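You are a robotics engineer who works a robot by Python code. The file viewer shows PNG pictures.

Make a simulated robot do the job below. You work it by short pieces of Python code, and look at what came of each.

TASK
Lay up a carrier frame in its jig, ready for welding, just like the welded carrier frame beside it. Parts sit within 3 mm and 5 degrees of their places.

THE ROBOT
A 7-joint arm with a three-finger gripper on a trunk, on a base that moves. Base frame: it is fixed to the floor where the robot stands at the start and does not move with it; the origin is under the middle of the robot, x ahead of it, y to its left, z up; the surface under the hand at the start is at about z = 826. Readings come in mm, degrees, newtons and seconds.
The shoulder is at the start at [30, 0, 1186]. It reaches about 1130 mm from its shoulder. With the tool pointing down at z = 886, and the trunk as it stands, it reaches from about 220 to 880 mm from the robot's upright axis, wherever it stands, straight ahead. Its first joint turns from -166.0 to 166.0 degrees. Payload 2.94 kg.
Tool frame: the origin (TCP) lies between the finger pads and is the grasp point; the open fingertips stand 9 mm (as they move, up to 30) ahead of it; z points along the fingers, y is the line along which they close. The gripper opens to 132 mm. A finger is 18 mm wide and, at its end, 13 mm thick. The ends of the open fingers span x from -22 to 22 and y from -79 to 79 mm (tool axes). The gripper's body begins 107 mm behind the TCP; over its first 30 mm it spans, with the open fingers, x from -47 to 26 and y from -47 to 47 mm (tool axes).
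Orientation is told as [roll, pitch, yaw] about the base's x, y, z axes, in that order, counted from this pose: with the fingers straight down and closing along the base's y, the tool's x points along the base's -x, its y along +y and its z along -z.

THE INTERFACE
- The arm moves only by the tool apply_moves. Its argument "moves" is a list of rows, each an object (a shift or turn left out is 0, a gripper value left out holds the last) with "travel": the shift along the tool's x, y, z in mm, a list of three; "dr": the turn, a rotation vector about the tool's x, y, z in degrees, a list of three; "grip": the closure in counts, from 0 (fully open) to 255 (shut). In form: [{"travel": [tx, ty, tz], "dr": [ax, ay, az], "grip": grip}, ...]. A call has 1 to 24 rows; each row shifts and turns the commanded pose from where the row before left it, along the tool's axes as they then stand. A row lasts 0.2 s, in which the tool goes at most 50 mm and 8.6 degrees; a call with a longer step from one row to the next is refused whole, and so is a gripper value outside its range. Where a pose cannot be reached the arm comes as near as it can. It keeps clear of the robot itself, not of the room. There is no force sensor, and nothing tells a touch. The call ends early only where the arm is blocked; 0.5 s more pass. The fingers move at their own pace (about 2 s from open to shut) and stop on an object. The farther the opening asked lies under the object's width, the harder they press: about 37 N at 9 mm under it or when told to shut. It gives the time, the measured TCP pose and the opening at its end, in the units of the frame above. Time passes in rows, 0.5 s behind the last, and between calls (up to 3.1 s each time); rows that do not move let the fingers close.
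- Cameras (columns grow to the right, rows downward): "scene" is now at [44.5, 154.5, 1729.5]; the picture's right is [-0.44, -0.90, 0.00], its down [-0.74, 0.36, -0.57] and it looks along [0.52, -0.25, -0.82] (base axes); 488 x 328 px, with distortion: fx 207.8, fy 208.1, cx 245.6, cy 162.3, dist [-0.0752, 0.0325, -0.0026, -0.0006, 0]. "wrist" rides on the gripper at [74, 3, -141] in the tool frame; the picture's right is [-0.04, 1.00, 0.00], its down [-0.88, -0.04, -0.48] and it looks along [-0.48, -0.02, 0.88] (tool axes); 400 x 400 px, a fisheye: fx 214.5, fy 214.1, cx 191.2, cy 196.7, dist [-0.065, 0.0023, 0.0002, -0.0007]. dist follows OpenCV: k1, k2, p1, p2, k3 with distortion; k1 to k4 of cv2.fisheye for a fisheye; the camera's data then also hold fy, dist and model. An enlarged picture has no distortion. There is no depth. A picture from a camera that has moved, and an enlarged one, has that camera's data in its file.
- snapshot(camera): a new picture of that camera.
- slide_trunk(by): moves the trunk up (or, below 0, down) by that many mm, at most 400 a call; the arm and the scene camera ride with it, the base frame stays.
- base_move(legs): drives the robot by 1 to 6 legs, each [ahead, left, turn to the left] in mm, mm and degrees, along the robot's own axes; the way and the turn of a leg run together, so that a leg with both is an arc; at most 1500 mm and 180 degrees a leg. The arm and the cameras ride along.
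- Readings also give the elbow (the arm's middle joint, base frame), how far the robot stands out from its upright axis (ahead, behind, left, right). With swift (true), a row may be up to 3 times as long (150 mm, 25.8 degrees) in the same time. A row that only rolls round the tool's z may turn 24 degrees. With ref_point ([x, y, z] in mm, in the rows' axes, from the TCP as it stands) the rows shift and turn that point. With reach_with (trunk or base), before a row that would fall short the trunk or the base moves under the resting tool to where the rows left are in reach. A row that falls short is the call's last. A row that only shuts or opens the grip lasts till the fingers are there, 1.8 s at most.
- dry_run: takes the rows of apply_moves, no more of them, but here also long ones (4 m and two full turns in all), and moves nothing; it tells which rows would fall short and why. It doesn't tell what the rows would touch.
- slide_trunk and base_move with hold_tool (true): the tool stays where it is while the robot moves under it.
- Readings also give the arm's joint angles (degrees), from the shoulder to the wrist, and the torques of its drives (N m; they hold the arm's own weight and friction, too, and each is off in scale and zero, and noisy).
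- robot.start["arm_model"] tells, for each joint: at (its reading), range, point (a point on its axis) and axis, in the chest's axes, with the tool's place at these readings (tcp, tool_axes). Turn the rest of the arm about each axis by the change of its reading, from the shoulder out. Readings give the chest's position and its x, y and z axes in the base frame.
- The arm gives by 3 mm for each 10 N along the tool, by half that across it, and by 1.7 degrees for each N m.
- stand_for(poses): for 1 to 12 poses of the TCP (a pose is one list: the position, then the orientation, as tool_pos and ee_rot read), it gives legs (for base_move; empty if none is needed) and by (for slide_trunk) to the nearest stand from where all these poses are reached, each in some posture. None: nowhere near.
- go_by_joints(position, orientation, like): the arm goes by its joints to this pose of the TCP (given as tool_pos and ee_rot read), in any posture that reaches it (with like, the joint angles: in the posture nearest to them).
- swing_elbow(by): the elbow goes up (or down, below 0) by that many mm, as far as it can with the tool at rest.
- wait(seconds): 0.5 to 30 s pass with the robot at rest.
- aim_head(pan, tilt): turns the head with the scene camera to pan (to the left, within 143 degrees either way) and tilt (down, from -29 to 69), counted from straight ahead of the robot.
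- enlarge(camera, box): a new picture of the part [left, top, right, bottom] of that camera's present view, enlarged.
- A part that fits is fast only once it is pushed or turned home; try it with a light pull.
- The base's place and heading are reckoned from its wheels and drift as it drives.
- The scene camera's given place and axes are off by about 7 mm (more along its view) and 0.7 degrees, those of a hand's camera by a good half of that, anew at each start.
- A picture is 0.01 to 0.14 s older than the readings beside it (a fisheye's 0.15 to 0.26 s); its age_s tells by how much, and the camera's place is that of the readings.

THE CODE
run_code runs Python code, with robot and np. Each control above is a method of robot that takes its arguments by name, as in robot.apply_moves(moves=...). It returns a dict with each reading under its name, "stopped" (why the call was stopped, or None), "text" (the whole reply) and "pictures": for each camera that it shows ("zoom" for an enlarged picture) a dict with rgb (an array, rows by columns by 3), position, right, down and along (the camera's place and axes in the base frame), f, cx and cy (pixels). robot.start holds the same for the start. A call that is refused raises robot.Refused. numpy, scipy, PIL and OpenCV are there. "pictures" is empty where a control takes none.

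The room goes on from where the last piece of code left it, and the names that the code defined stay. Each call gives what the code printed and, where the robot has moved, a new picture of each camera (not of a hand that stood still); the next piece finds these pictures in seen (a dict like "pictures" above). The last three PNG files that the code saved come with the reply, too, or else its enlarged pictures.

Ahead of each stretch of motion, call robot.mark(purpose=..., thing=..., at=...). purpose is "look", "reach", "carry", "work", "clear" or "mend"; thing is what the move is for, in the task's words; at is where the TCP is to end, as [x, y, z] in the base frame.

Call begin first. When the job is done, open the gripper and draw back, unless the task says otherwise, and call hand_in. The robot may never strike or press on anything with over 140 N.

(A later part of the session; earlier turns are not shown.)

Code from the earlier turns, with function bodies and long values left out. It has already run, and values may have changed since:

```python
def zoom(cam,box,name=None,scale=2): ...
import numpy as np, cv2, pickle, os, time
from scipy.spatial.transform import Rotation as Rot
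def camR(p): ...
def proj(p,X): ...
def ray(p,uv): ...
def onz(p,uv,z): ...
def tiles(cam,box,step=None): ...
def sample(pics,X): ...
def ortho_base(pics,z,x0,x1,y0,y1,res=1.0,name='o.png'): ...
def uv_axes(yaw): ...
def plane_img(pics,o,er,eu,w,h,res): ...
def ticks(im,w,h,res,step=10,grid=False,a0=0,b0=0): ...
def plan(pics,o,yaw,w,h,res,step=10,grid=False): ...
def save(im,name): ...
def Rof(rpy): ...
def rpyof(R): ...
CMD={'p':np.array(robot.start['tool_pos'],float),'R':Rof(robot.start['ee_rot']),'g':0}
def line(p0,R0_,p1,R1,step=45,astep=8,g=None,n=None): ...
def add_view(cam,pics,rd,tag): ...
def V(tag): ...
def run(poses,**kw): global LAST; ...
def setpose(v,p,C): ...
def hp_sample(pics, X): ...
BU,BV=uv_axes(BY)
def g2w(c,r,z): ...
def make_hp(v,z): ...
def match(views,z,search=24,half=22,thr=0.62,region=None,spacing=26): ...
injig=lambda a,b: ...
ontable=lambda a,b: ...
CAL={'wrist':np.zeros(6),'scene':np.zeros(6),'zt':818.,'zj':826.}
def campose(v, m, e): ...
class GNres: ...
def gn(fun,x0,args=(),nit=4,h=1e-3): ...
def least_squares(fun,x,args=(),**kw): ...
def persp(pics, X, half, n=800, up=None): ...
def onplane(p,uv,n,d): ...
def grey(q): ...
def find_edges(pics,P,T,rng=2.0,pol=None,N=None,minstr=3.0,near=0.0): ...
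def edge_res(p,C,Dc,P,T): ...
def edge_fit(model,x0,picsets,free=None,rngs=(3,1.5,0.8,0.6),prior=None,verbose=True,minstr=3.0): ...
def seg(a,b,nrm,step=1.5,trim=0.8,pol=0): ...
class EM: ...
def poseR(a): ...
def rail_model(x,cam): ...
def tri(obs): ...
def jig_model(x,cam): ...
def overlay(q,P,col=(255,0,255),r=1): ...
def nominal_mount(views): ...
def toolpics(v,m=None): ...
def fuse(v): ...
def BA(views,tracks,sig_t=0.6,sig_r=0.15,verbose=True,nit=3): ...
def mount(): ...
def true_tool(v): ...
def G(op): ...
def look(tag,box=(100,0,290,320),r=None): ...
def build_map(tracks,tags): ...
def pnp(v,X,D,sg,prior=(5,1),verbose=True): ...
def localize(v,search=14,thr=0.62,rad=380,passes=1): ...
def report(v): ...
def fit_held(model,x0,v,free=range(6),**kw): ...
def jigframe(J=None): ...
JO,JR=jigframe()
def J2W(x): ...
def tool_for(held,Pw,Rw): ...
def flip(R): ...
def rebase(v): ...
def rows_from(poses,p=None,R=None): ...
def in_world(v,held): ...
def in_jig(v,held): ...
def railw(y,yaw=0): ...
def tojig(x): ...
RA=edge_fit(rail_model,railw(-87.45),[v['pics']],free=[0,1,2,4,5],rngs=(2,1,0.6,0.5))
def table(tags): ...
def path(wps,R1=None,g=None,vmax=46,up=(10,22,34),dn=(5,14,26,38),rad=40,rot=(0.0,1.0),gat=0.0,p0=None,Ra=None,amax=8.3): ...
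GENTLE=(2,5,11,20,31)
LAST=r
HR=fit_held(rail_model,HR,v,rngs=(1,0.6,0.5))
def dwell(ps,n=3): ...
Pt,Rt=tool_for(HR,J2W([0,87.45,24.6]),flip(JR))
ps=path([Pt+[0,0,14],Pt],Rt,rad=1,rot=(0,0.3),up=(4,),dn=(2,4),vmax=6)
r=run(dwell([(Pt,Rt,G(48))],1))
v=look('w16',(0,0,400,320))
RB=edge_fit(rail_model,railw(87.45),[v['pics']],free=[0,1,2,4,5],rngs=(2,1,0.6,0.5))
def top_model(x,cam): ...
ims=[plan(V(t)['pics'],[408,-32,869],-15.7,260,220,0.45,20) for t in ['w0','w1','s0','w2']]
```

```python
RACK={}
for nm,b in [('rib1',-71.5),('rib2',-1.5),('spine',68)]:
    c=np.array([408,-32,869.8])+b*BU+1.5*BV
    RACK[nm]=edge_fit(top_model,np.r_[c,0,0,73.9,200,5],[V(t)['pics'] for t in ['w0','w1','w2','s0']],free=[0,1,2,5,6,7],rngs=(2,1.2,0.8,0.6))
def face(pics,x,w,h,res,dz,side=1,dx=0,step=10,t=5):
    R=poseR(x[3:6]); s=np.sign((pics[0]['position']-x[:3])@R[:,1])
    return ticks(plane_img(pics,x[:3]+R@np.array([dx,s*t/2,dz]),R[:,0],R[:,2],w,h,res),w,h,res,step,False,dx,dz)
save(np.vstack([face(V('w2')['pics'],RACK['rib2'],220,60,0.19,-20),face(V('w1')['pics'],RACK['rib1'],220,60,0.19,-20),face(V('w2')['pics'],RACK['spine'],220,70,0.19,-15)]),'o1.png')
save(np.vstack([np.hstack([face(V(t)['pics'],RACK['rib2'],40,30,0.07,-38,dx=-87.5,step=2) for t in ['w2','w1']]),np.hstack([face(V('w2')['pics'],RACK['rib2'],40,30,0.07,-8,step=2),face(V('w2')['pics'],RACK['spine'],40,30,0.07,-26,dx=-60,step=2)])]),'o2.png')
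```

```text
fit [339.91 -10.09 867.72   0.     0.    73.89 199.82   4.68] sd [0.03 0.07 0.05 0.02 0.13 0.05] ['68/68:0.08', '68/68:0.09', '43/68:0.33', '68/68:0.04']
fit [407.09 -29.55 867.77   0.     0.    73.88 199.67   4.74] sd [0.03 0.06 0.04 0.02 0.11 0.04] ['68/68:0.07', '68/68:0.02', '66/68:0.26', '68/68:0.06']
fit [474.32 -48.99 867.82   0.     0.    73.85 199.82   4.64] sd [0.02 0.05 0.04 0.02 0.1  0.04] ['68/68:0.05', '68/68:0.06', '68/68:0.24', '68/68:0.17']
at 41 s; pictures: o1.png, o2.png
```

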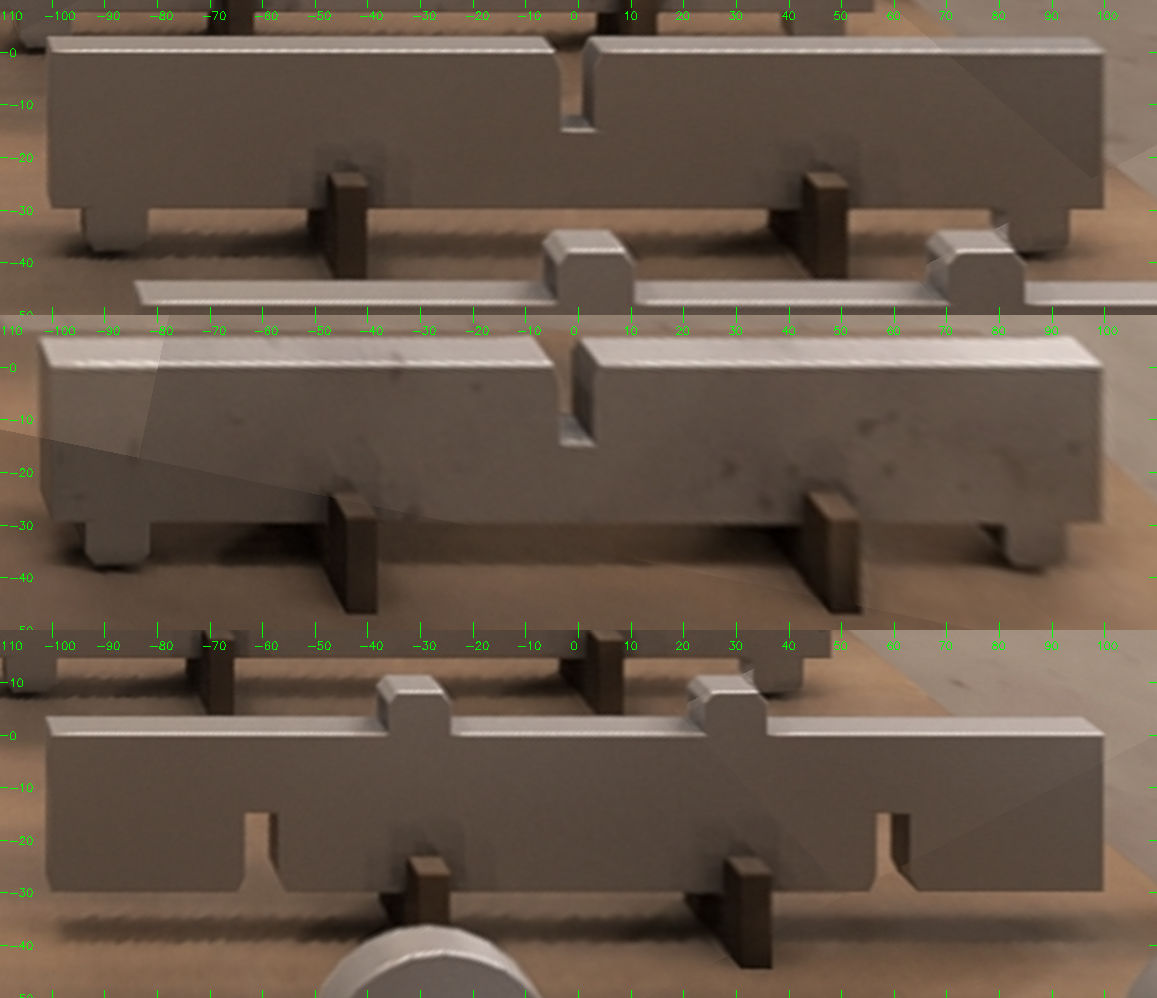

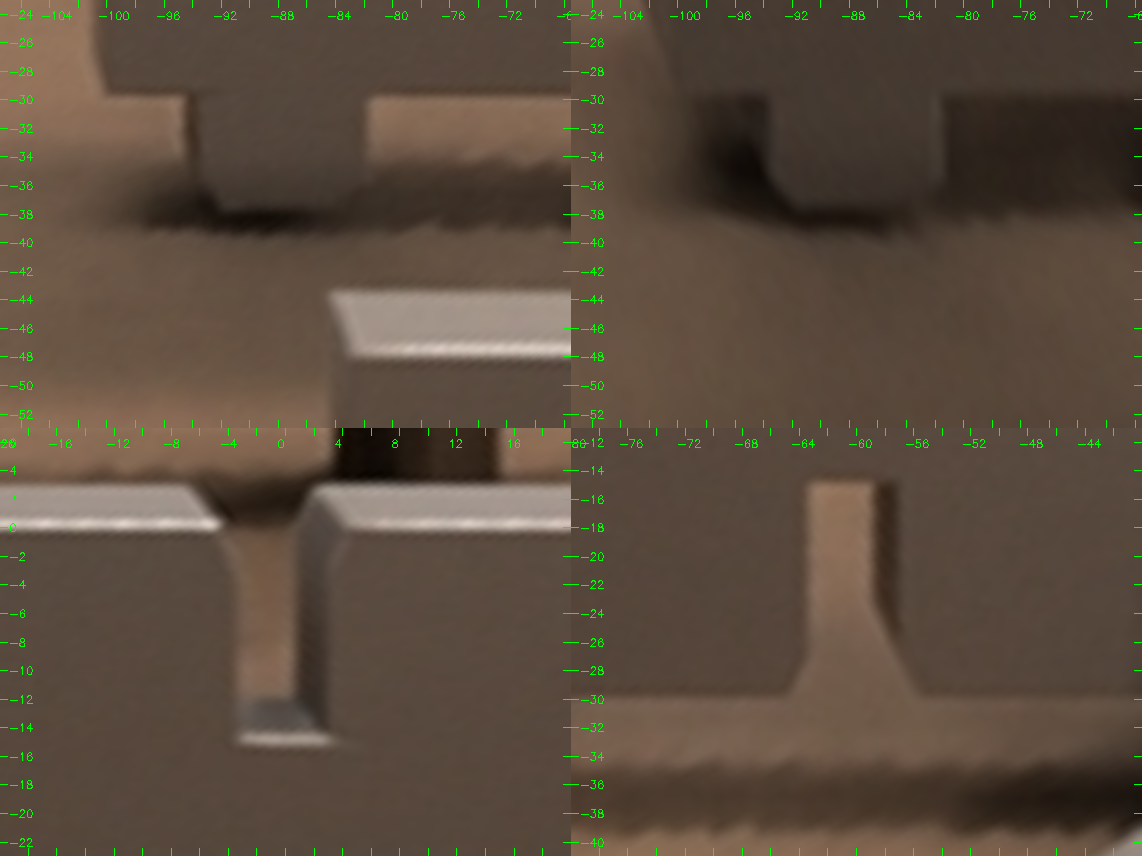

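```python
LOG=[]
_run=run
def run(poses,**kw):
    p0,R0_=CMD['p'].copy(),CMD['R'].copy(); r=_run(poses,**kw)
    LOG.append({'p0':p0,'R0':R0_,'poses':poses,'rd':{k:x for k,x in r.items() if k!='pictures'}}); return r
def look(tag,box=(0,0,400,320),r=None):
    r=LAST if r is None else r
    v=add_view('wrist',tiles('wrist',list(box)),r,tag); fuse(v); v['cmd']=(CMD['p'].copy(),CMD['R'].copy()); v['log']=len(LOG)
    setpose(v,*campose(v,CAL['wrist'],np.zeros(6))); return v
def slook(tag,box=(180,110,380,240)):
    s=add_view('scene',tiles('scene',list(box)),LAST,tag); setpose(s,*campose(s,CAL['scene'],np.zeros(6))); localize(s); return s
rebase(v)
x=RACK['rib1']; tgt=x[:3]+[0,0,4]; Rg=Rof([0,0,x[5]])
robot.mark(purpose='reach',thing='first cross rib',at=[float(a) for a in tgt])
ps=path([CMD['p']+[0,0,72],tgt+[0,0,68],tgt+[0,0,38]],Rg,g=G(26),gat=0.2,rad=[40,28]); print(len(ps))
print(robot.dry_run(moves=rows_from(ps))['text'])
r=run(dwell(ps))
v=look('w17'); localize(v)
x=edge_fit(top_model,RACK['rib1'],[v['pics']],free=[0,1,5],rngs=(3,2,1.2,0.8,0.6))
save(persp(toolpics(v),[10,0,30],45,700)['rgb'],'o1.png')
```

```text
14
every row is in reach
t 45.1 pos [341.4, -10.8, 909.0] rot [0.2, 0.2, 74.0] open 25.6 | cmd [339.91 -10.09 909.72] [ 0.    0.   73.89] d [ 1.49 -0.71 -0.72] tq [0.04, -13.45, -14.56, -3.69, 0.16, 0.0, 0.09] j [2.1, -5.9, 45.2, 123.8, -0.1, 16.9, -76.1] chest [3.2, 0.9, 1190.9]
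pnp n 46 inl 41 med 0.16 e [-0.72  3.14  0.7   0.04 -0.23 -0.  ] sd [0.23 0.37 0.2  0.06 0.05 0.02]
w17 true [342.2   -8.25 908.98] [ 0.01 -0.02 74.09] | true-cmd [ 2.29  1.84 -0.73] [0.02 0.   0.19] | true-read [-0.14  3.25  0.84] [ 0.04 -0.23 -0.  ]
fit [339.79  -9.95 867.72   0.     0.    73.9  199.82   4.68] sd [0.03 0.05 0.02] ['68/68:0.12']
at 45 s; pictures: scene, wrist, o1.png
```

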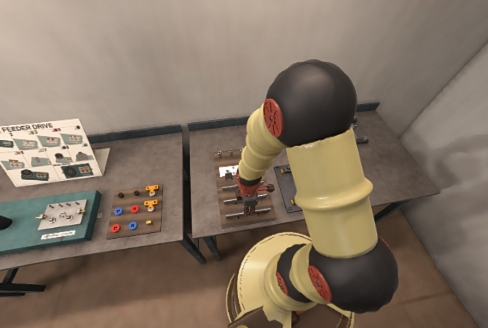

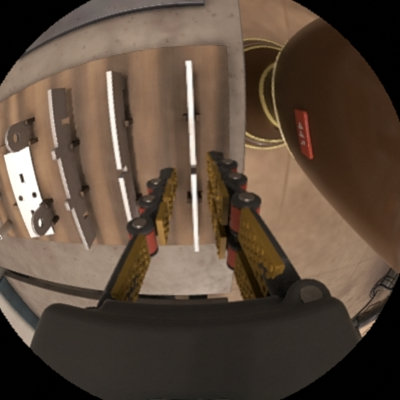

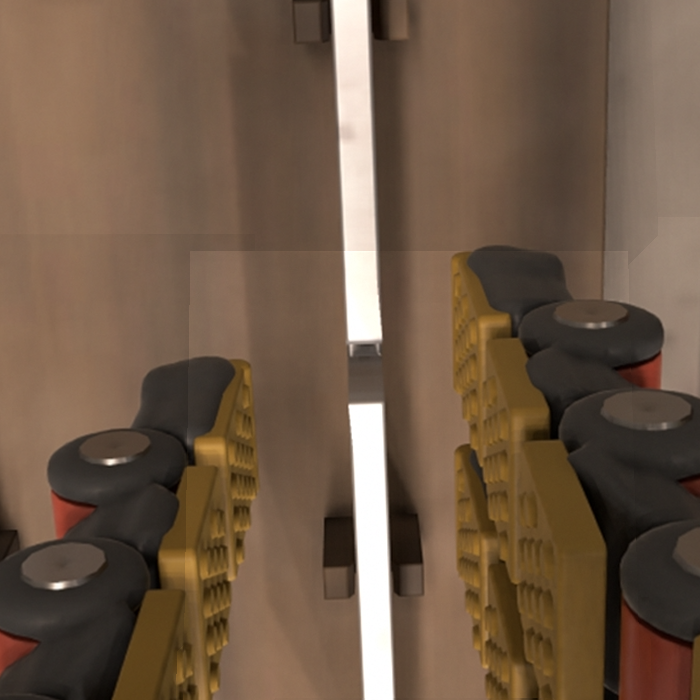

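```python
rebase(v); RACK['rib1']=x
tgt=x[:3]+[0,0,5]; Rg=Rof([0,0,x[5]])
r=run(path([tgt],Rg,up=(12,),dn=(5,10),vmax=16)+[(tgt,Rg,255)]*3)
v=look('w18'); localize(v)
def rib_model(x,cam):
    L,t,sw=x[6:9]; m=EM()
    for s in(-1,1):
        for e in(-1,1):
            m.line((e*L/2,s*t/2,0),(e*40,s*t/2,0),(0,s,0),20,trim=0.04,pol=-1); m.line((e*40,s*t/2,0),(e*6,s*t/2,0),(0,s,0),6,trim=0.04,pol=-1)
        m.line((s*L/2,-t/2,0),(s*L/2,t/2,0),(s,0,0),8,trim=0.25,pol=-1)
        m.line((s*sw/2,-t/2,0),(s*sw/2,t/2,0),(-s,0,0),8,trim=0.25,pol=-1)
    return m.out(x[:3],poseR(x[3:6]))
xr=edge_fit(rib_model,np.r_[RACK['rib1'],9],[V(t)['pics'] for t in ['w0','w1','w17']],free=[0,1,2,5,6,7,8],rngs=(1.2,0.8,0.6))
RBD=np.array([199.8,4.75,xr[8]])
HB=fit_held(rib_model,np.r_[0,0,5,180,0,0,RBD],v,free=[0,1,2,4,5,7],rngs=(3,2,1,0.6,0.5))
q=persp(toolpics(v),[0,0,10],14,700); overlay(q,rib_model(HB,None)[0]); q2=persp(toolpics(v),[95,0,5],14,700); overlay(q2,rib_model(HB,None)[0])
save(np.hstack([q['rgb'],q2['rgb']]),'o1.png')
```

```text
t 47.9 pos [338.7, -13.2, 873.0] rot [-0.2, 0.3, 73.4] open 4.8 | cmd [339.79  -9.95 872.72] [ 0.   0.  73.9] d [-1.09 -3.25  0.28] tq [-0.29, -14.87, -14.45, -2.15, 0.04, 0.14, 0.21] j [2.3, -2.2, 48.9, 121.8, -1.7, 11.3, -74.2] chest [3.5, 1.0, 1190.9]
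pnp n 29 inl 26 med 0.12 e [-1.26  1.61 -0.06  0.05 -0.27  0.03] sd [0.17 0.44 0.25 0.08 0.04 0.02]
w18 true [339.16 -11.4  873.07] [-0.4   0.17 73.55] | true-cmd [-0.63 -1.44  0.35] [-0.28 -0.34 -0.34] | true-read [-0.63  1.74  0.1 ] [ 0.05 -0.27  0.03]
fit [339.79  -9.99 867.46   0.     0.    73.88 199.81   4.48   9.16] sd [0.01 0.03 0.05 0.01 0.08 0.02 0.06] ['136/136:0.07', '136/136:0.15', '136/136:0.03']
fit [ -1.53   0.04   5.54 180.    -0.19   0.23 199.8    4.36   9.16] sd [0.03 0.01 0.06 0.04 0.01 0.02] ['136/136:0.02']
at 48 s; pictures: scene, wrist, o1.png
```

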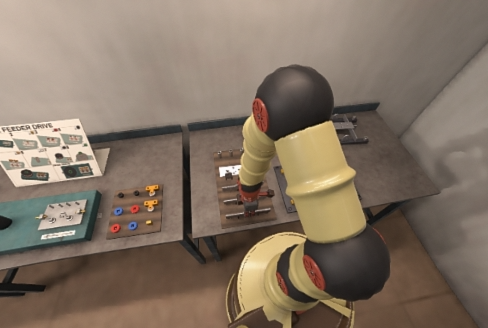

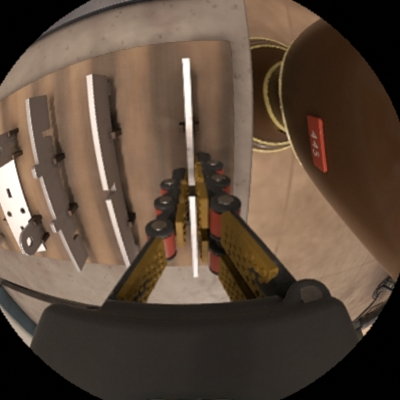

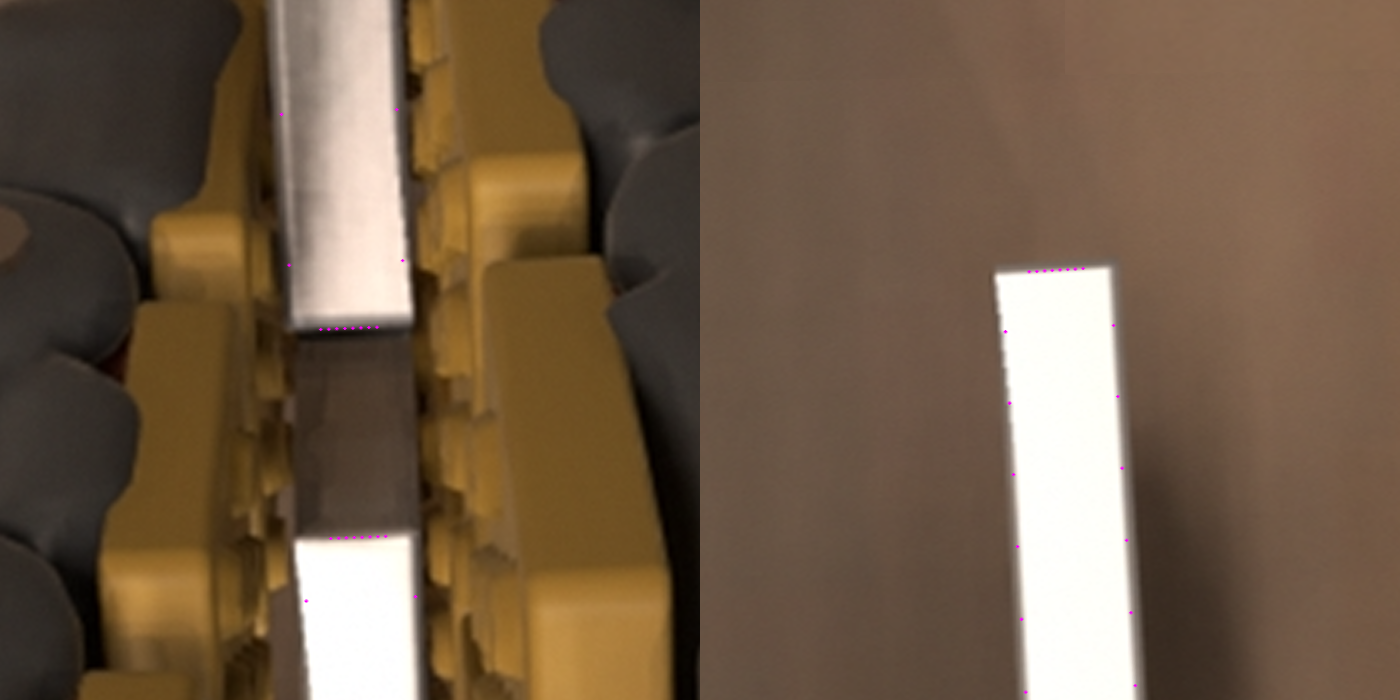

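```python
rebase(v)
def slot(Rl,x): return Rl[:3]+poseR(Rl[3:6])@np.array([x,0,0.])
def rib_target(sx):
    a=slot(RA,sx); b=slot(RB,sx); c=(a+b)/2; c[2]=JO[2]+24.95+30; d=b-a; d[2]=0; d/=np.linalg.norm(d)   # part x toward the robot = tool x
    return c,np.array([d,np.cross([0,0,1],d),[0,0,1]]).T
def tool_for(held,Pw,Rw):
    Rt=Rw@poseR(held[3:6]).T; return Pw-Rt@held[:3],Rt
Pw,Rw=rib_target(-60); Pt,Rt=tool_for(HB,Pw,Rw); print(Pt,rpyof(Rt))
robot.mark(purpose='carry',thing='first cross rib',at=[float(a) for a in Pt])
hov=Pt+[0,0,14]
ps=path([CMD['p']+[0,0,68],hov+[0,0,34],hov],Rt,rad=[36,22],rot=(0.16,0.92),up=GENTLE,dn=(4,10,20,34)); print(len(ps))
r=run(dwell(ps))
v=look('w19'); localize(v)
HB=fit_held(rib_model,HB,v,free=[0,1,2,4,5,7],rngs=(2,1,0.6,0.5))
a=edge_fit(rail_model,RA,[v['pics']],free=[0,1,2,5],rngs=(1,0.6,0.5)); b=edge_fit(rail_model,RB,[v['pics']],free=[0,1,2,5],rngs=(1,0.6,0.5)); print(tojig(a),tojig(b))
def err(v,held,Pw,Rw):
    P,R=in_world(v,held); return Rw.T@(P-Pw),Rot.from_matrix(Rw.T@R).as_rotvec(degrees=True)
print('err',err(v,HB,Pw,Rw))
q=persp(v['pics'],slot(RB,-60),30,700); q2=persp(v['pics'],slot(RA,-60),30,700)
save(np.hstack([q['rgb'],q2['rgb']]),'o1.png')
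q=persp(toolpics(v),[0,0,10],10,700); save(q['rgb'],'o2.png')
```

```text
[ 324.2  -453.49  894.5 ] [  0.     0.19 -15.86]
21
t 53.6 pos [324.8, -455.1, 906.8] rot [0.0, 0.6, -15.7] open 4.8 | cmd [ 324.2  -453.49  908.5 ] [  0.     0.19 -15.86] d [ 0.6  -1.61 -1.7 ] tq [-0.35, -27.67, -21.15, -7.72, 0.19, 0.21, 0.1] j [57.0, 18.9, 35.4, 92.3, -0.7, 33.6, -40.7] chest [3.2, -2.8, 1190.9]
pnp n 286 inl 274 med 0.11 e [-1.21 -1.43 -0.05 -0.14 -0.07 -0.04] sd [0.06 0.06 0.04 0.01 0.01 0.  ]
w19 true [ 324.21 -456.81  906.83] [ -0.13   0.54 -15.71] | true-cmd [ 0.01 -3.33 -1.68] [-0.03  0.37  0.14] | true-read [-1.05 -1.83  0.08] [-0.14 -0.07 -0.04]
fit [ -1.41   0.14   5.6  180.    -0.4    0.25 199.8    4.62   9.16] sd [0.03 0.01 0.07 0.05 0.01 0.03] ['135/136:0.02']
fit [ 426.13 -420.41  858.9     0.      0.01   73.8   250.     18.7   120.     13.      6.     21.      6.  ] sd [0.06 0.03 0.06 0.02] ['73/134:0.03']
fit [ 258.55 -372.02  858.83    0.     -0.03   73.93  250.     18.7   120.     13.      6.     21.      6.  ] sd [0.02 0.02 0.05 0.01] ['120/134:0.04']
(array([ -0.31, -87.04,  24.88]), array([ 0.  ,  0.01, -0.03])) (array([-0.48, 87.39, 24.81]), array([ 0.  , -0.03,  0.09]))
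err (array([-0.78,  3.1 , 12.25]), array([ 0.14, -0.14,  0.12]))
at 54 s; pictures: scene, wrist, o1.png, o2.png
```

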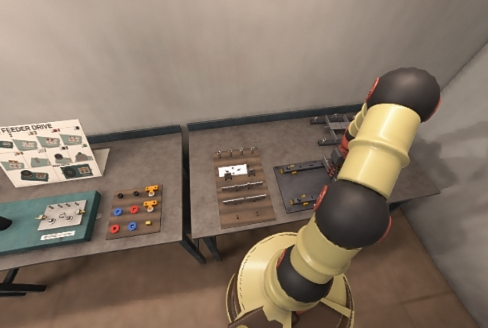

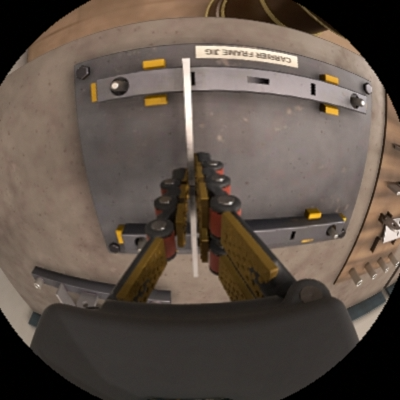

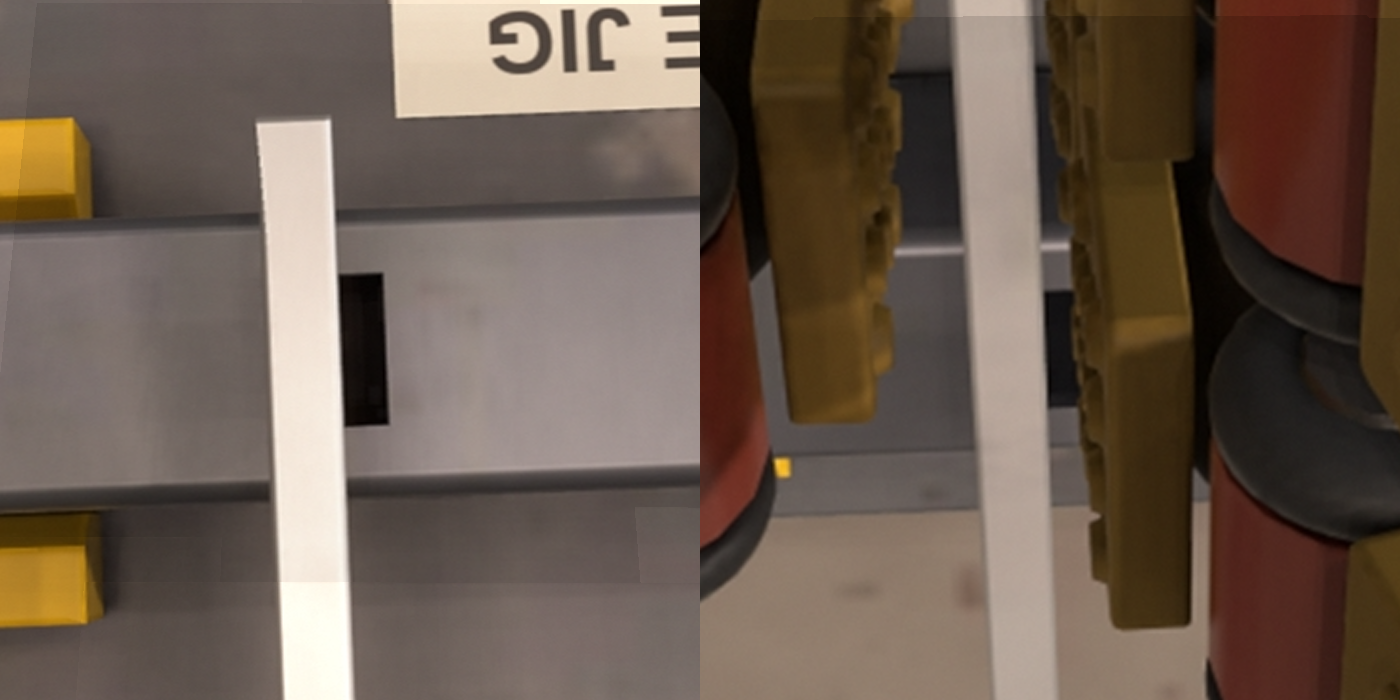

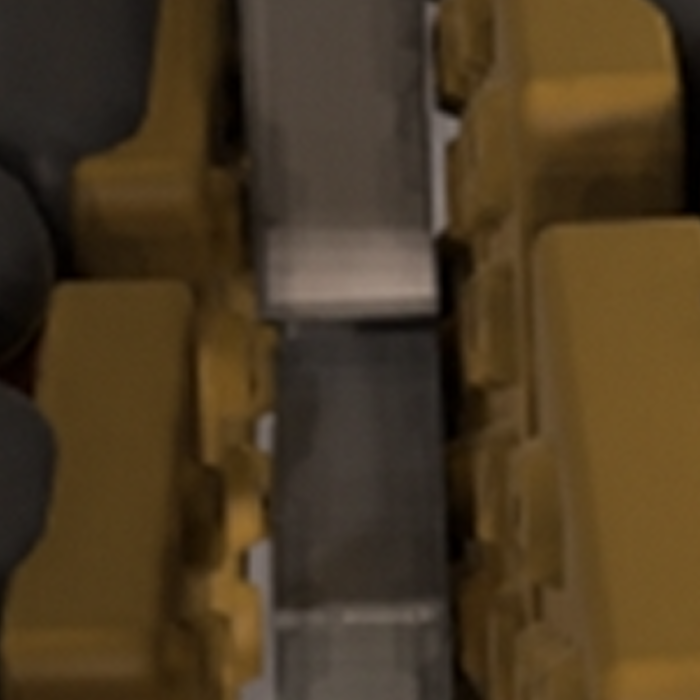

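```python
RA[:]=(RA+a)/2; RB[:]=(RB+b)/2
Pw,Rw=rib_target(-60)
def tip_err(v,held,Pw,Rw,pts):
    P,R=in_world(v,held); pts=np.array(pts,float)
    return (P+pts@R.T-Pw)@Rw-pts
TABS=[[87.5,0,-38],[-87.5,0,-38]]
HB[1]=0.05
e=tip_err(v,HB,Pw,Rw,TABS); print(e)
def shift(d,Rw,steps=2,n=3):
    p=CMD['p'].copy(); R=CMD['R'].copy(); d=Rw@np.asarray(d,float)
    return run(dwell([(p+d*(i+1)/steps,R,None) for i in range(steps)],n))
rebase(v); m=e.mean(0)
r=shift([-m[0],-m[1],10-m[2]],Rw)
v=look('w20',(60,0,340,320)); localize(v)
print(tip_err(v,HB,Pw,Rw,TABS))
q=persp(v['pics'],slot(RB,-60),20,500); q2=persp(v['pics'],slot(RA,-60),20,500)
save(np.hstack([q['rgb'],q2['rgb']]),'o1.png')
```

```text
[[-0.69  3.49 12.46]
 [-0.69  3.08 12.05]]
t 54.6 pos [325.3, -453.0, 903.6] rot [0.0, 0.7, -15.7] open 4.8 | cmd [ 324.46 -453.46  904.57] [ -0.13   0.54 -15.71] d [ 0.84  0.46 -0.97] tq [-0.57, -28.77, -20.65, -6.92, -0.05, 0.08, 0.21] j [56.7, 18.9, 35.6, 92.6, -0.7, 33.2, -40.4] chest [3.2, -2.9, 1190.9]
pnp n 168 inl 156 med 0.1 e [-1.62  0.82  0.32 -0.2  -0.08 -0.04] sd [0.07 0.07 0.07 0.01 0.02 0.01]
w20 true [ 324.35 -452.02  904.43] [ -0.12   0.51 -15.7 ] | true-cmd [-0.12  1.45 -0.14] [ 0.01 -0.03  0.01] | true-read [-1.44  0.28  0.49] [-0.2  -0.08 -0.04]
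[[ 0.5  -1.15 10.03]
 [ 0.5  -1.59  9.69]]
at 55 s; pictures: scene, wrist, o1.png
```

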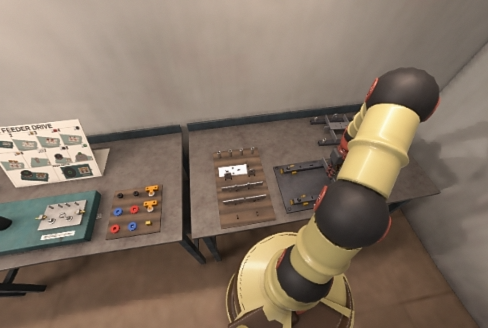

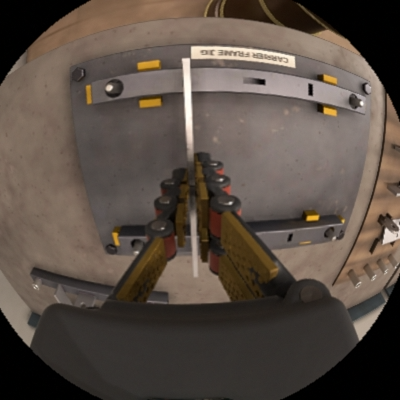

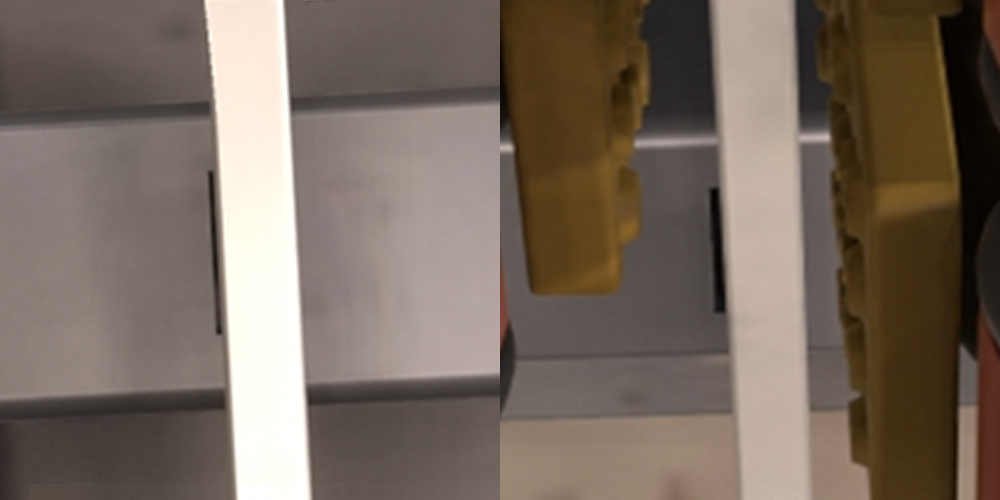

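```python
rebase(v)
r=shift([-0.25,0.75,-0.2],Rw,steps=1)
v=look('w21',(60,0,340,320)); localize(v)
print(tip_err(v,HB,Pw,Rw,TABS))
q=persp(v['pics'],slot(RB,-60),20,500); q2=persp(v['pics'],slot(RA,-60),20,500)
save(np.hstack([q['rgb'],q2['rgb']]),'o1.png')
```

```text
t 55.5 pos [325.4, -453.4, 904.4] rot [0.0, 0.7, -15.7] open 4.8 | cmd [ 324.38 -452.81  904.23] [ -0.12   0.51 -15.7 ] d [ 1.02 -0.59  0.17] tq [-0.22, -28.02, -20.84, -7.06, 0.0, 0.16, 0.19] j [56.8, 19.0, 35.6, 92.5, -0.7, 33.2, -40.6] chest [3.2, -2.8, 1190.9]
pnp n 170 inl 165 med 0.09 e [-1.48  0.67  0.37 -0.16 -0.11 -0.03] sd [0.07 0.07 0.07 0.01 0.02 0.01]
w21 true [ 324.45 -452.85  904.4 ] [ -0.13   0.49 -15.72] | true-cmd [ 0.07 -0.04  0.17] [-0.02 -0.02 -0.01] | true-read [-1.22  0.23  0.56] [-0.16 -0.11 -0.03]
[[ 0.15 -0.39  9.97]
 [ 0.15 -0.79  9.7 ]]
at 56 s; pictures: scene, wrist, o1.png
```

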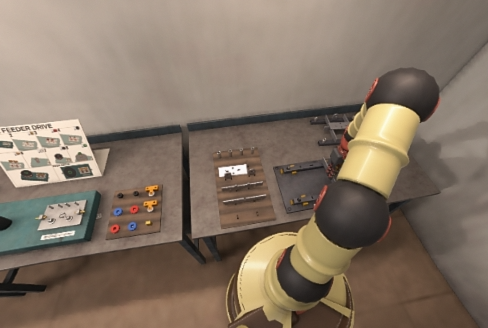

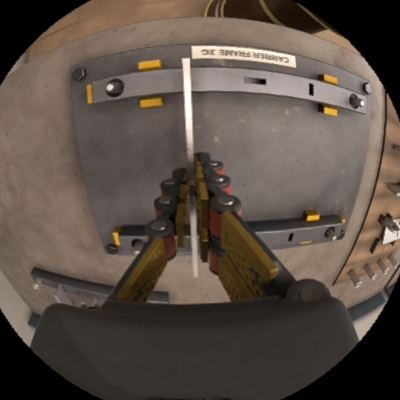

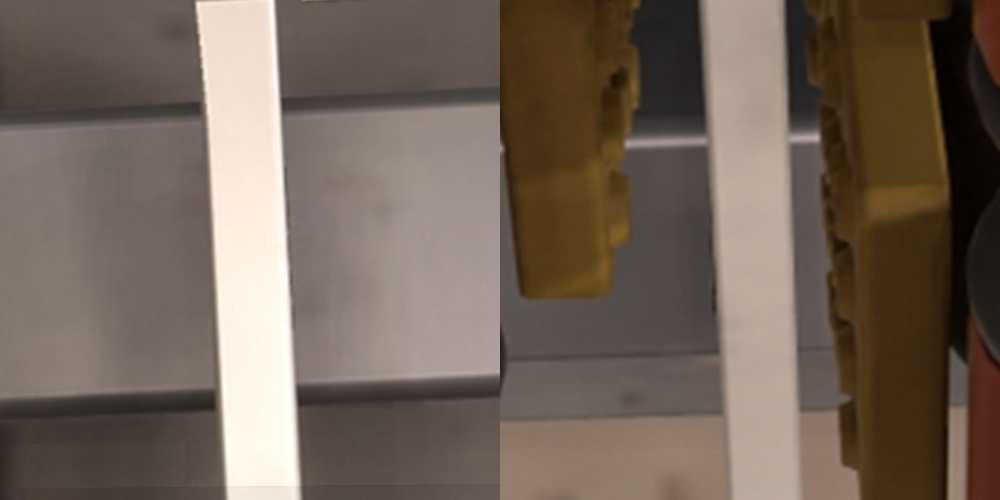

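```python
rebase(v); e=tip_err(v,HB,Pw,Rw,TABS); m=e.mean(0)
def steps(ds,Rw,n=3,g=None):
    p=CMD['p'].copy(); R=CMD['R'].copy()
    return run(dwell([(p+Rw@np.array(d,float),R,g) for d in ds],n))
r=steps([[-m[0],-m[1],-0.5],[-m[0],-m[1],-1.6],[-m[0],-m[1],-3.0],[-m[0],-m[1],-4.6]],Rw)
v=look('w22',(60,0,340,320)); localize(v)
H2=fit_held(rib_model,HB,v,free=[0,1,2,4,5,7],rngs=(2,1,0.6,0.5))
print(tip_err(v,H2,Pw,Rw,TABS))
q=persp(v['pics'],slot(RB,-60),20,500); q2=persp(v['pics'],slot(RA,-60),20,500)
save(np.hstack([q['rgb'],q2['rgb']]),'o1.png')
```

```text
t 57.0 pos [325.5, -453.9, 900.9] rot [0.1, 0.0, -15.5] open 4.8 | cmd [ 324.43 -453.46  899.8 ] [ -0.13   0.49 -15.72] d [ 1.07 -0.44  1.1 ] tq [0.04, -26.78, -18.64, -5.85, -0.07, 0.35, 0.22] j [57.0, 19.2, 35.8, 92.4, 0.1, 32.5, -41.4] chest [3.1, -2.5, 1190.9]
pnp n 164 inl 159 med 0.1 e [-1.25  0.61  0.7  -0.18 -0.07 -0.05] sd [0.07 0.07 0.07 0.01 0.02 0.01]
w22 true [ 325.04 -453.43  901.48] [ -0.12  -0.09 -15.57] | true-cmd [0.61 0.03 1.68] [-0.15 -0.56  0.15] | true-read [-1.1   0.1   0.85] [-0.18 -0.07 -0.05]
fit [ -1.41   0.16   5.58 180.    -0.42   0.25 199.8    4.62   9.16] sd [0.03 0.01 0.06 0.04 0.01 0.03] ['135/136:0.03']
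[[-1.03  0.1   6.17]
 [-1.02 -0.74  7.71]]
at 57 s; pictures: scene, wrist, o1.png
```

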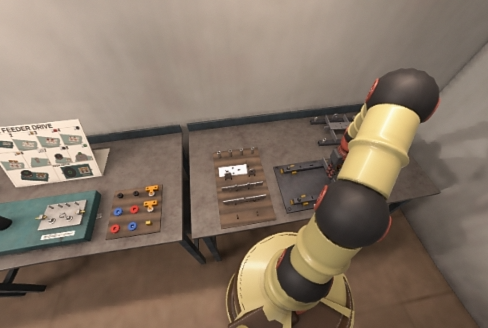

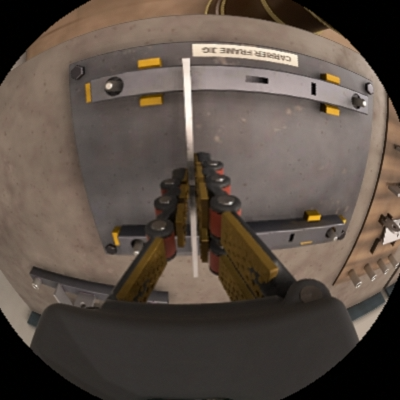

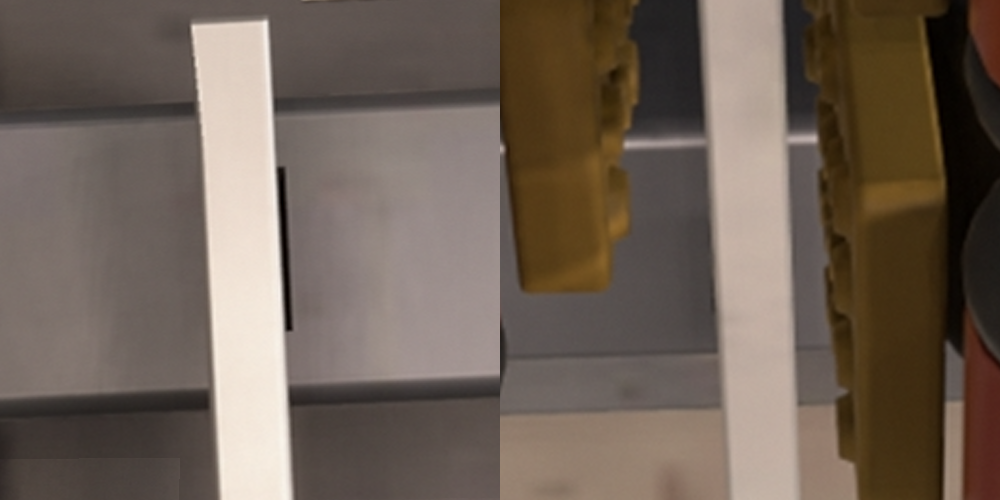

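```python
def steps(ds,Rw,n=3,g=None):
    # ds: shifts (and optional turns, degrees) in the target's axes, counted from the commanded pose
    p=CMD['p'].copy(); R=CMD['R'].copy(); ps=[]
    for d in ds:
        d=np.array(list(d)+[0]*(6-len(d)),float); ps.append((p+Rw@d[:3],Rot.from_rotvec(Rw@d[3:],degrees=True).as_matrix()@R,g))
    return run(dwell(ps,n))
rebase(v)
r=steps([[0,0.2,0.8,0,0,-0.15],[0,0.4,0.8,0,0,-0.3],[0,0.5,0.3,0,0,-0.42],[0,0.5,-0.7,0,0,-0.42]],Rw)
v=look('w23',(60,0,340,320)); localize(v)
H2=fit_held(rib_model,HB,v,free=[0,1,2,4,5,7],rngs=(2,1,0.6,0.5))
print(tip_err(v,H2,Pw,Rw,TABS))
q=persp(v['pics'],slot(RB,-60),20,500); q2=persp(v['pics'],slot(RA,-60),20,500)
save(np.hstack([q['rgb'],q2['rgb']]),'o1.png')
```

```text
t 58.5 pos [325.1, -452.1, 899.4] rot [0.2, 0.7, -16.1] open 4.8 | cmd [ 324.9  -453.91  900.78] [ -0.12  -0.09 -15.99] d [ 0.2   1.81 -1.38] tq [-0.5, -28.79, -20.88, -7.07, 0.38, 0.17, 0.24] j [56.9, 19.5, 35.8, 92.2, -0.6, 32.9, -40.4] chest [3.1, -3.0, 1190.9]
pnp n 155 inl 148 med 0.1 e [-1.99 -0.14  0.53 -0.21 -0.02 -0.02] sd [0.07 0.08 0.07 0.01 0.02 0.01]
w23 true [ 324.38 -453.06  899.78] [ -0.05   0.55 -15.99] | true-cmd [-0.52  0.85 -1.  ] [ 0.24  0.59 -0.  ] | true-read [-1.94 -0.69  0.64] [-0.21 -0.02 -0.02]
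fit [ -1.4    0.19   5.6  180.    -0.43   0.23 199.8    4.62   9.16] sd [0.03 0.01 0.06 0.05 0.01 0.03] ['135/136:0.03']
[[ 0.19 -0.76  5.4 ]
 [ 0.19 -0.38  5.02]]
at 59 s; pictures: scene, wrist, o1.png
```

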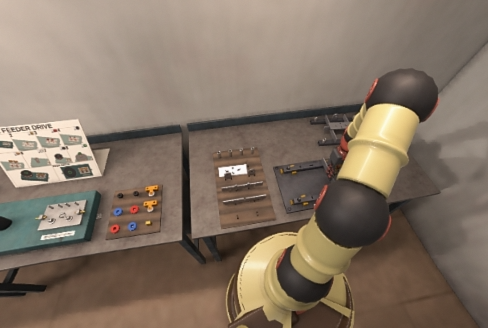

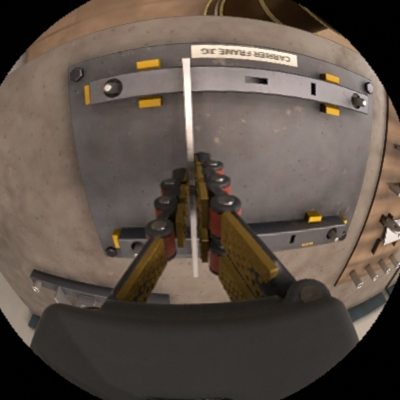

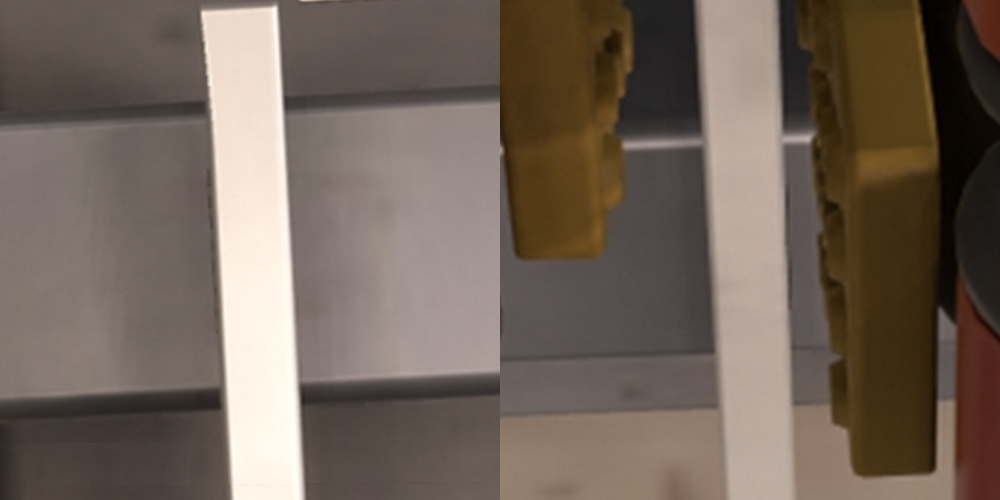

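```python
rebase(v)
r=steps([[0,0.2,-2],[0,0.3,-4],[0,0.3,-5.6]],Rw,n=1)
robot.mark(purpose='clear',thing='first cross rib',at=[float(a) for a in CMD['p']+[0,0,55]])
r=steps([[0,0,0]],Rw,n=2,g=G(26))
v=look('w24',(60,0,340,320)); localize(v)
def pose6(P,R): return np.r_[P,Rot.from_matrix(R).as_euler('xyz',degrees=True)]
RIB_R=edge_fit(rib_model,np.r_[pose6(Pw,Rw),RBD],[v['pics']],free=[0,1,2,4,5,7],rngs=(2,1,0.6,0.5)); print(tojig(RIB_R),Rw.T@(RIB_R[:3]-Pw))
save(persp(v['pics'],Pw,60,600)['rgb'],'o1.png')
```

```text
t 59.4 pos [325.8, -453.6, 893.6] rot [0.1, 0.7, -16.0] open 4.8 | cmd [ 324.3  -453.35  894.18] [ -0.05   0.55 -15.99] d [ 1.5  -0.25 -0.58] tq [-0.76, -28.77, -20.82, -7.48, 0.22, 0.15, 0.11] j [56.9, 20.0, 35.9, 91.9, -0.5, 32.5, -40.3] chest [3.2, -2.9, 1190.9]
t 60.6 pos [325.4, -453.4, 893.3] rot [0.1, 0.7, -16.0] open 26.1 | cmd [ 324.3  -453.35  894.18] [ -0.05   0.55 -15.99] d [ 1.1  -0.05 -0.88] tq [-0.04, -27.61, -19.76, -6.77, 0.09, 0.12, 0.19] j [56.9, 20.1, 35.9, 91.8, -0.5, 32.6, -40.4] chest [3.0, -2.7, 1190.9]
pnp n 147 inl 139 med 0.09 e [-0.78  0.5   0.69 -0.15 -0.11 -0.13] sd [0.07 0.08 0.07 0.01 0.02 0.01]
w24 true [ 324.75 -453.18  894.21] [  0.02   0.58 -16.11] | true-cmd [0.45 0.17 0.03] [ 0.08  0.   -0.12] | true-read [-0.56 -0.03  0.87] [-0.15 -0.11 -0.13]
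fit [ 326.21 -453.86  888.44    0.      0.14  163.75  199.8     4.64    9.16] sd [0.03 0.02 0.07 0.05 0.01 0.03] ['132/136:0.03']
(array([-60.26,  -0.37,  54.42]), array([ 0.  ,  0.14, 89.91])) [-0.52 -0.14 -0.53]
at 61 s; pictures: scene, wrist, o1.png
```

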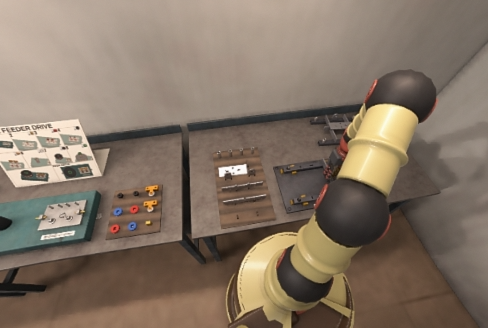

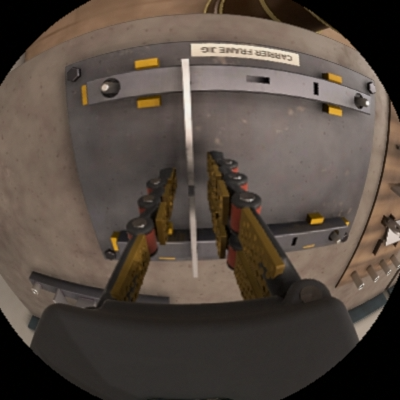

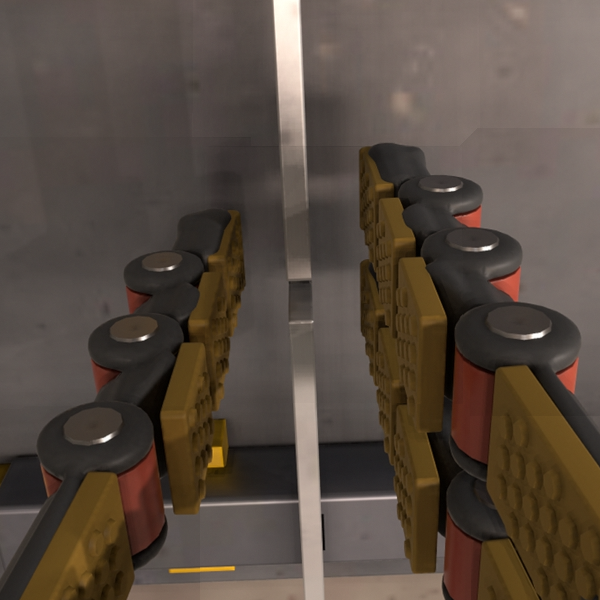

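```python
rebase(v)
x=RACK['rib2']; tgt=x[:3]+[0,0,4.5]; Rg=Rof([0,0,x[5]])
robot.mark(purpose='reach',thing='second cross rib',at=[float(a) for a in tgt])
ps=path([CMD['p']+[0,0,56],tgt+[0,0,68],tgt+[0,0,38]],Rg,rad=[28,28],rot=(0.1,0.92),dn=(4,10,20,34)); print(len(ps))
r=run(dwell(ps,4))
v=look('w25'); localize(v)
x=edge_fit(rib_model,np.r_[RACK['rib2'][:6],RBD],[v['pics']],free=[0,1,5,7],rngs=(3,2,1.2,0.8,0.6))
save(persp(toolpics(v),[10,0,30],45,500)['rgb'],'o1.png')
```

```text
18
t 65.7 pos [407.7, -29.8, 909.0] rot [0.2, 0.1, 73.7] open 26.1 | cmd [407.09 -29.55 910.27] [-0.    0.   73.88] d [ 0.61 -0.25 -1.27] tq [0.05, -17.42, -16.35, -4.62, 0.11, 0.14, 0.18] j [4.7, 0.6, 43.0, 115.1, 0.0, 21.2, -78.4] chest [3.9, 1.1, 1190.3]
pnp n 53 inl 46 med 0.12 e [-1.96  2.48  1.53  0.06 -0.33 -0.06] sd [0.24 0.3  0.16 0.05 0.06 0.01]
w25 true [407.71 -27.74 910.04] [-0.16 -0.1  73.72] | true-cmd [ 0.62  1.81 -0.23] [ 0.05 -0.18 -0.16] | true-read [-1.07  2.61  1.73] [ 0.06 -0.33 -0.06]
fit [406.95 -29.54 867.77   0.     0.    73.85 199.8    4.4    9.16] sd [0.01 0.03 0.01 0.02] ['136/136:0.02']
at 66 s; pictures: scene, wrist, o1.png
```

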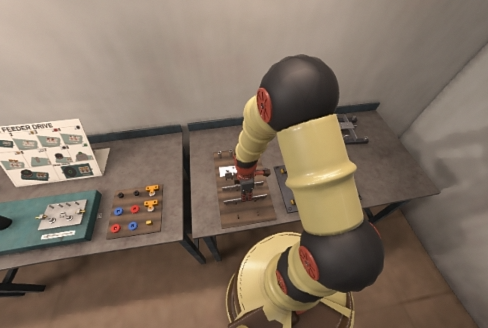

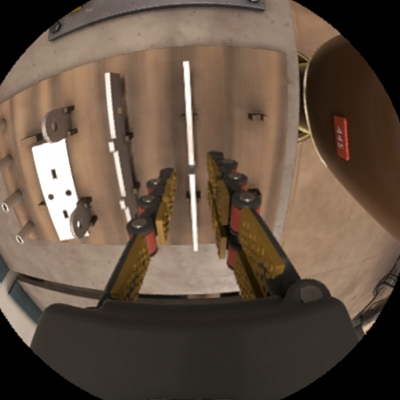

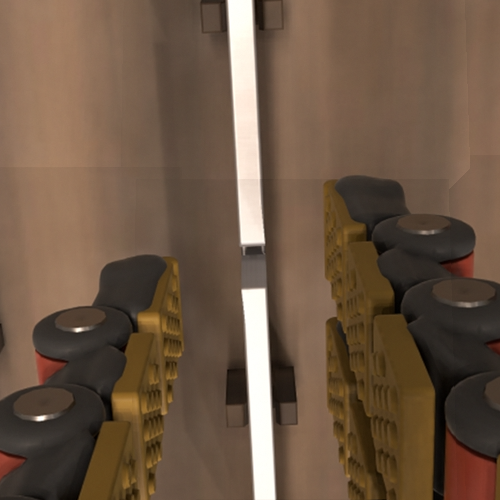

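```python
rebase(v); RACK['rib2']=x
tgt=x[:3]+[0,0.7,4.5]; Rg=Rof([0,0,x[5]])
r=run(path([tgt],Rg,up=(12,),dn=(5,10),vmax=16)+[(tgt,Rg,255)]*3)
v=look('w26',(60,0,400,320)); localize(v)
HB=fit_held(rib_model,np.r_[0,0,5,180,0,0,RBD],v,free=[0,1,2,4,5,7],rngs=(3,2,1,0.6,0.5))
save(persp(toolpics(v),[0,0,10],14,500)['rgb'],'o1.png')
```

```text
t 68.3 pos [406.5, -30.9, 869.8] rot [0.1, 0.1, 74.2] open 5.0 | cmd [406.95 -28.84 872.27] [ 0.    0.   73.85] d [-0.45 -2.06 -2.47] tq [0.1, -19.84, -16.35, -3.81, 0.11, 0.18, 0.15] j [4.8, 4.7, 45.9, 112.9, -0.3, 16.6, -78.6] chest [4.3, 1.1, 1190.3]
pnp n 29 inl 25 med 0.14 e [-0.75  0.18  1.34  0.09 -0.12 -0.17] sd [0.18 0.31 0.17 0.06 0.05 0.02]
w26 true [406.91 -30.66 870.99] [ 0.01 -0.05 74.02] | true-cmd [-0.04 -1.82 -1.28] [0.05 0.   0.17] | true-read [-0.26  0.33  1.49] [ 0.09 -0.12 -0.17]
fit [ -1.47   0.11   3.4  180.     0.02   0.18 199.8    4.38   9.16] sd [0.03 0.01 0.06 0.05 0.01 0.02] ['136/136:0.03']
at 68 s; pictures: scene, wrist, o1.png
```

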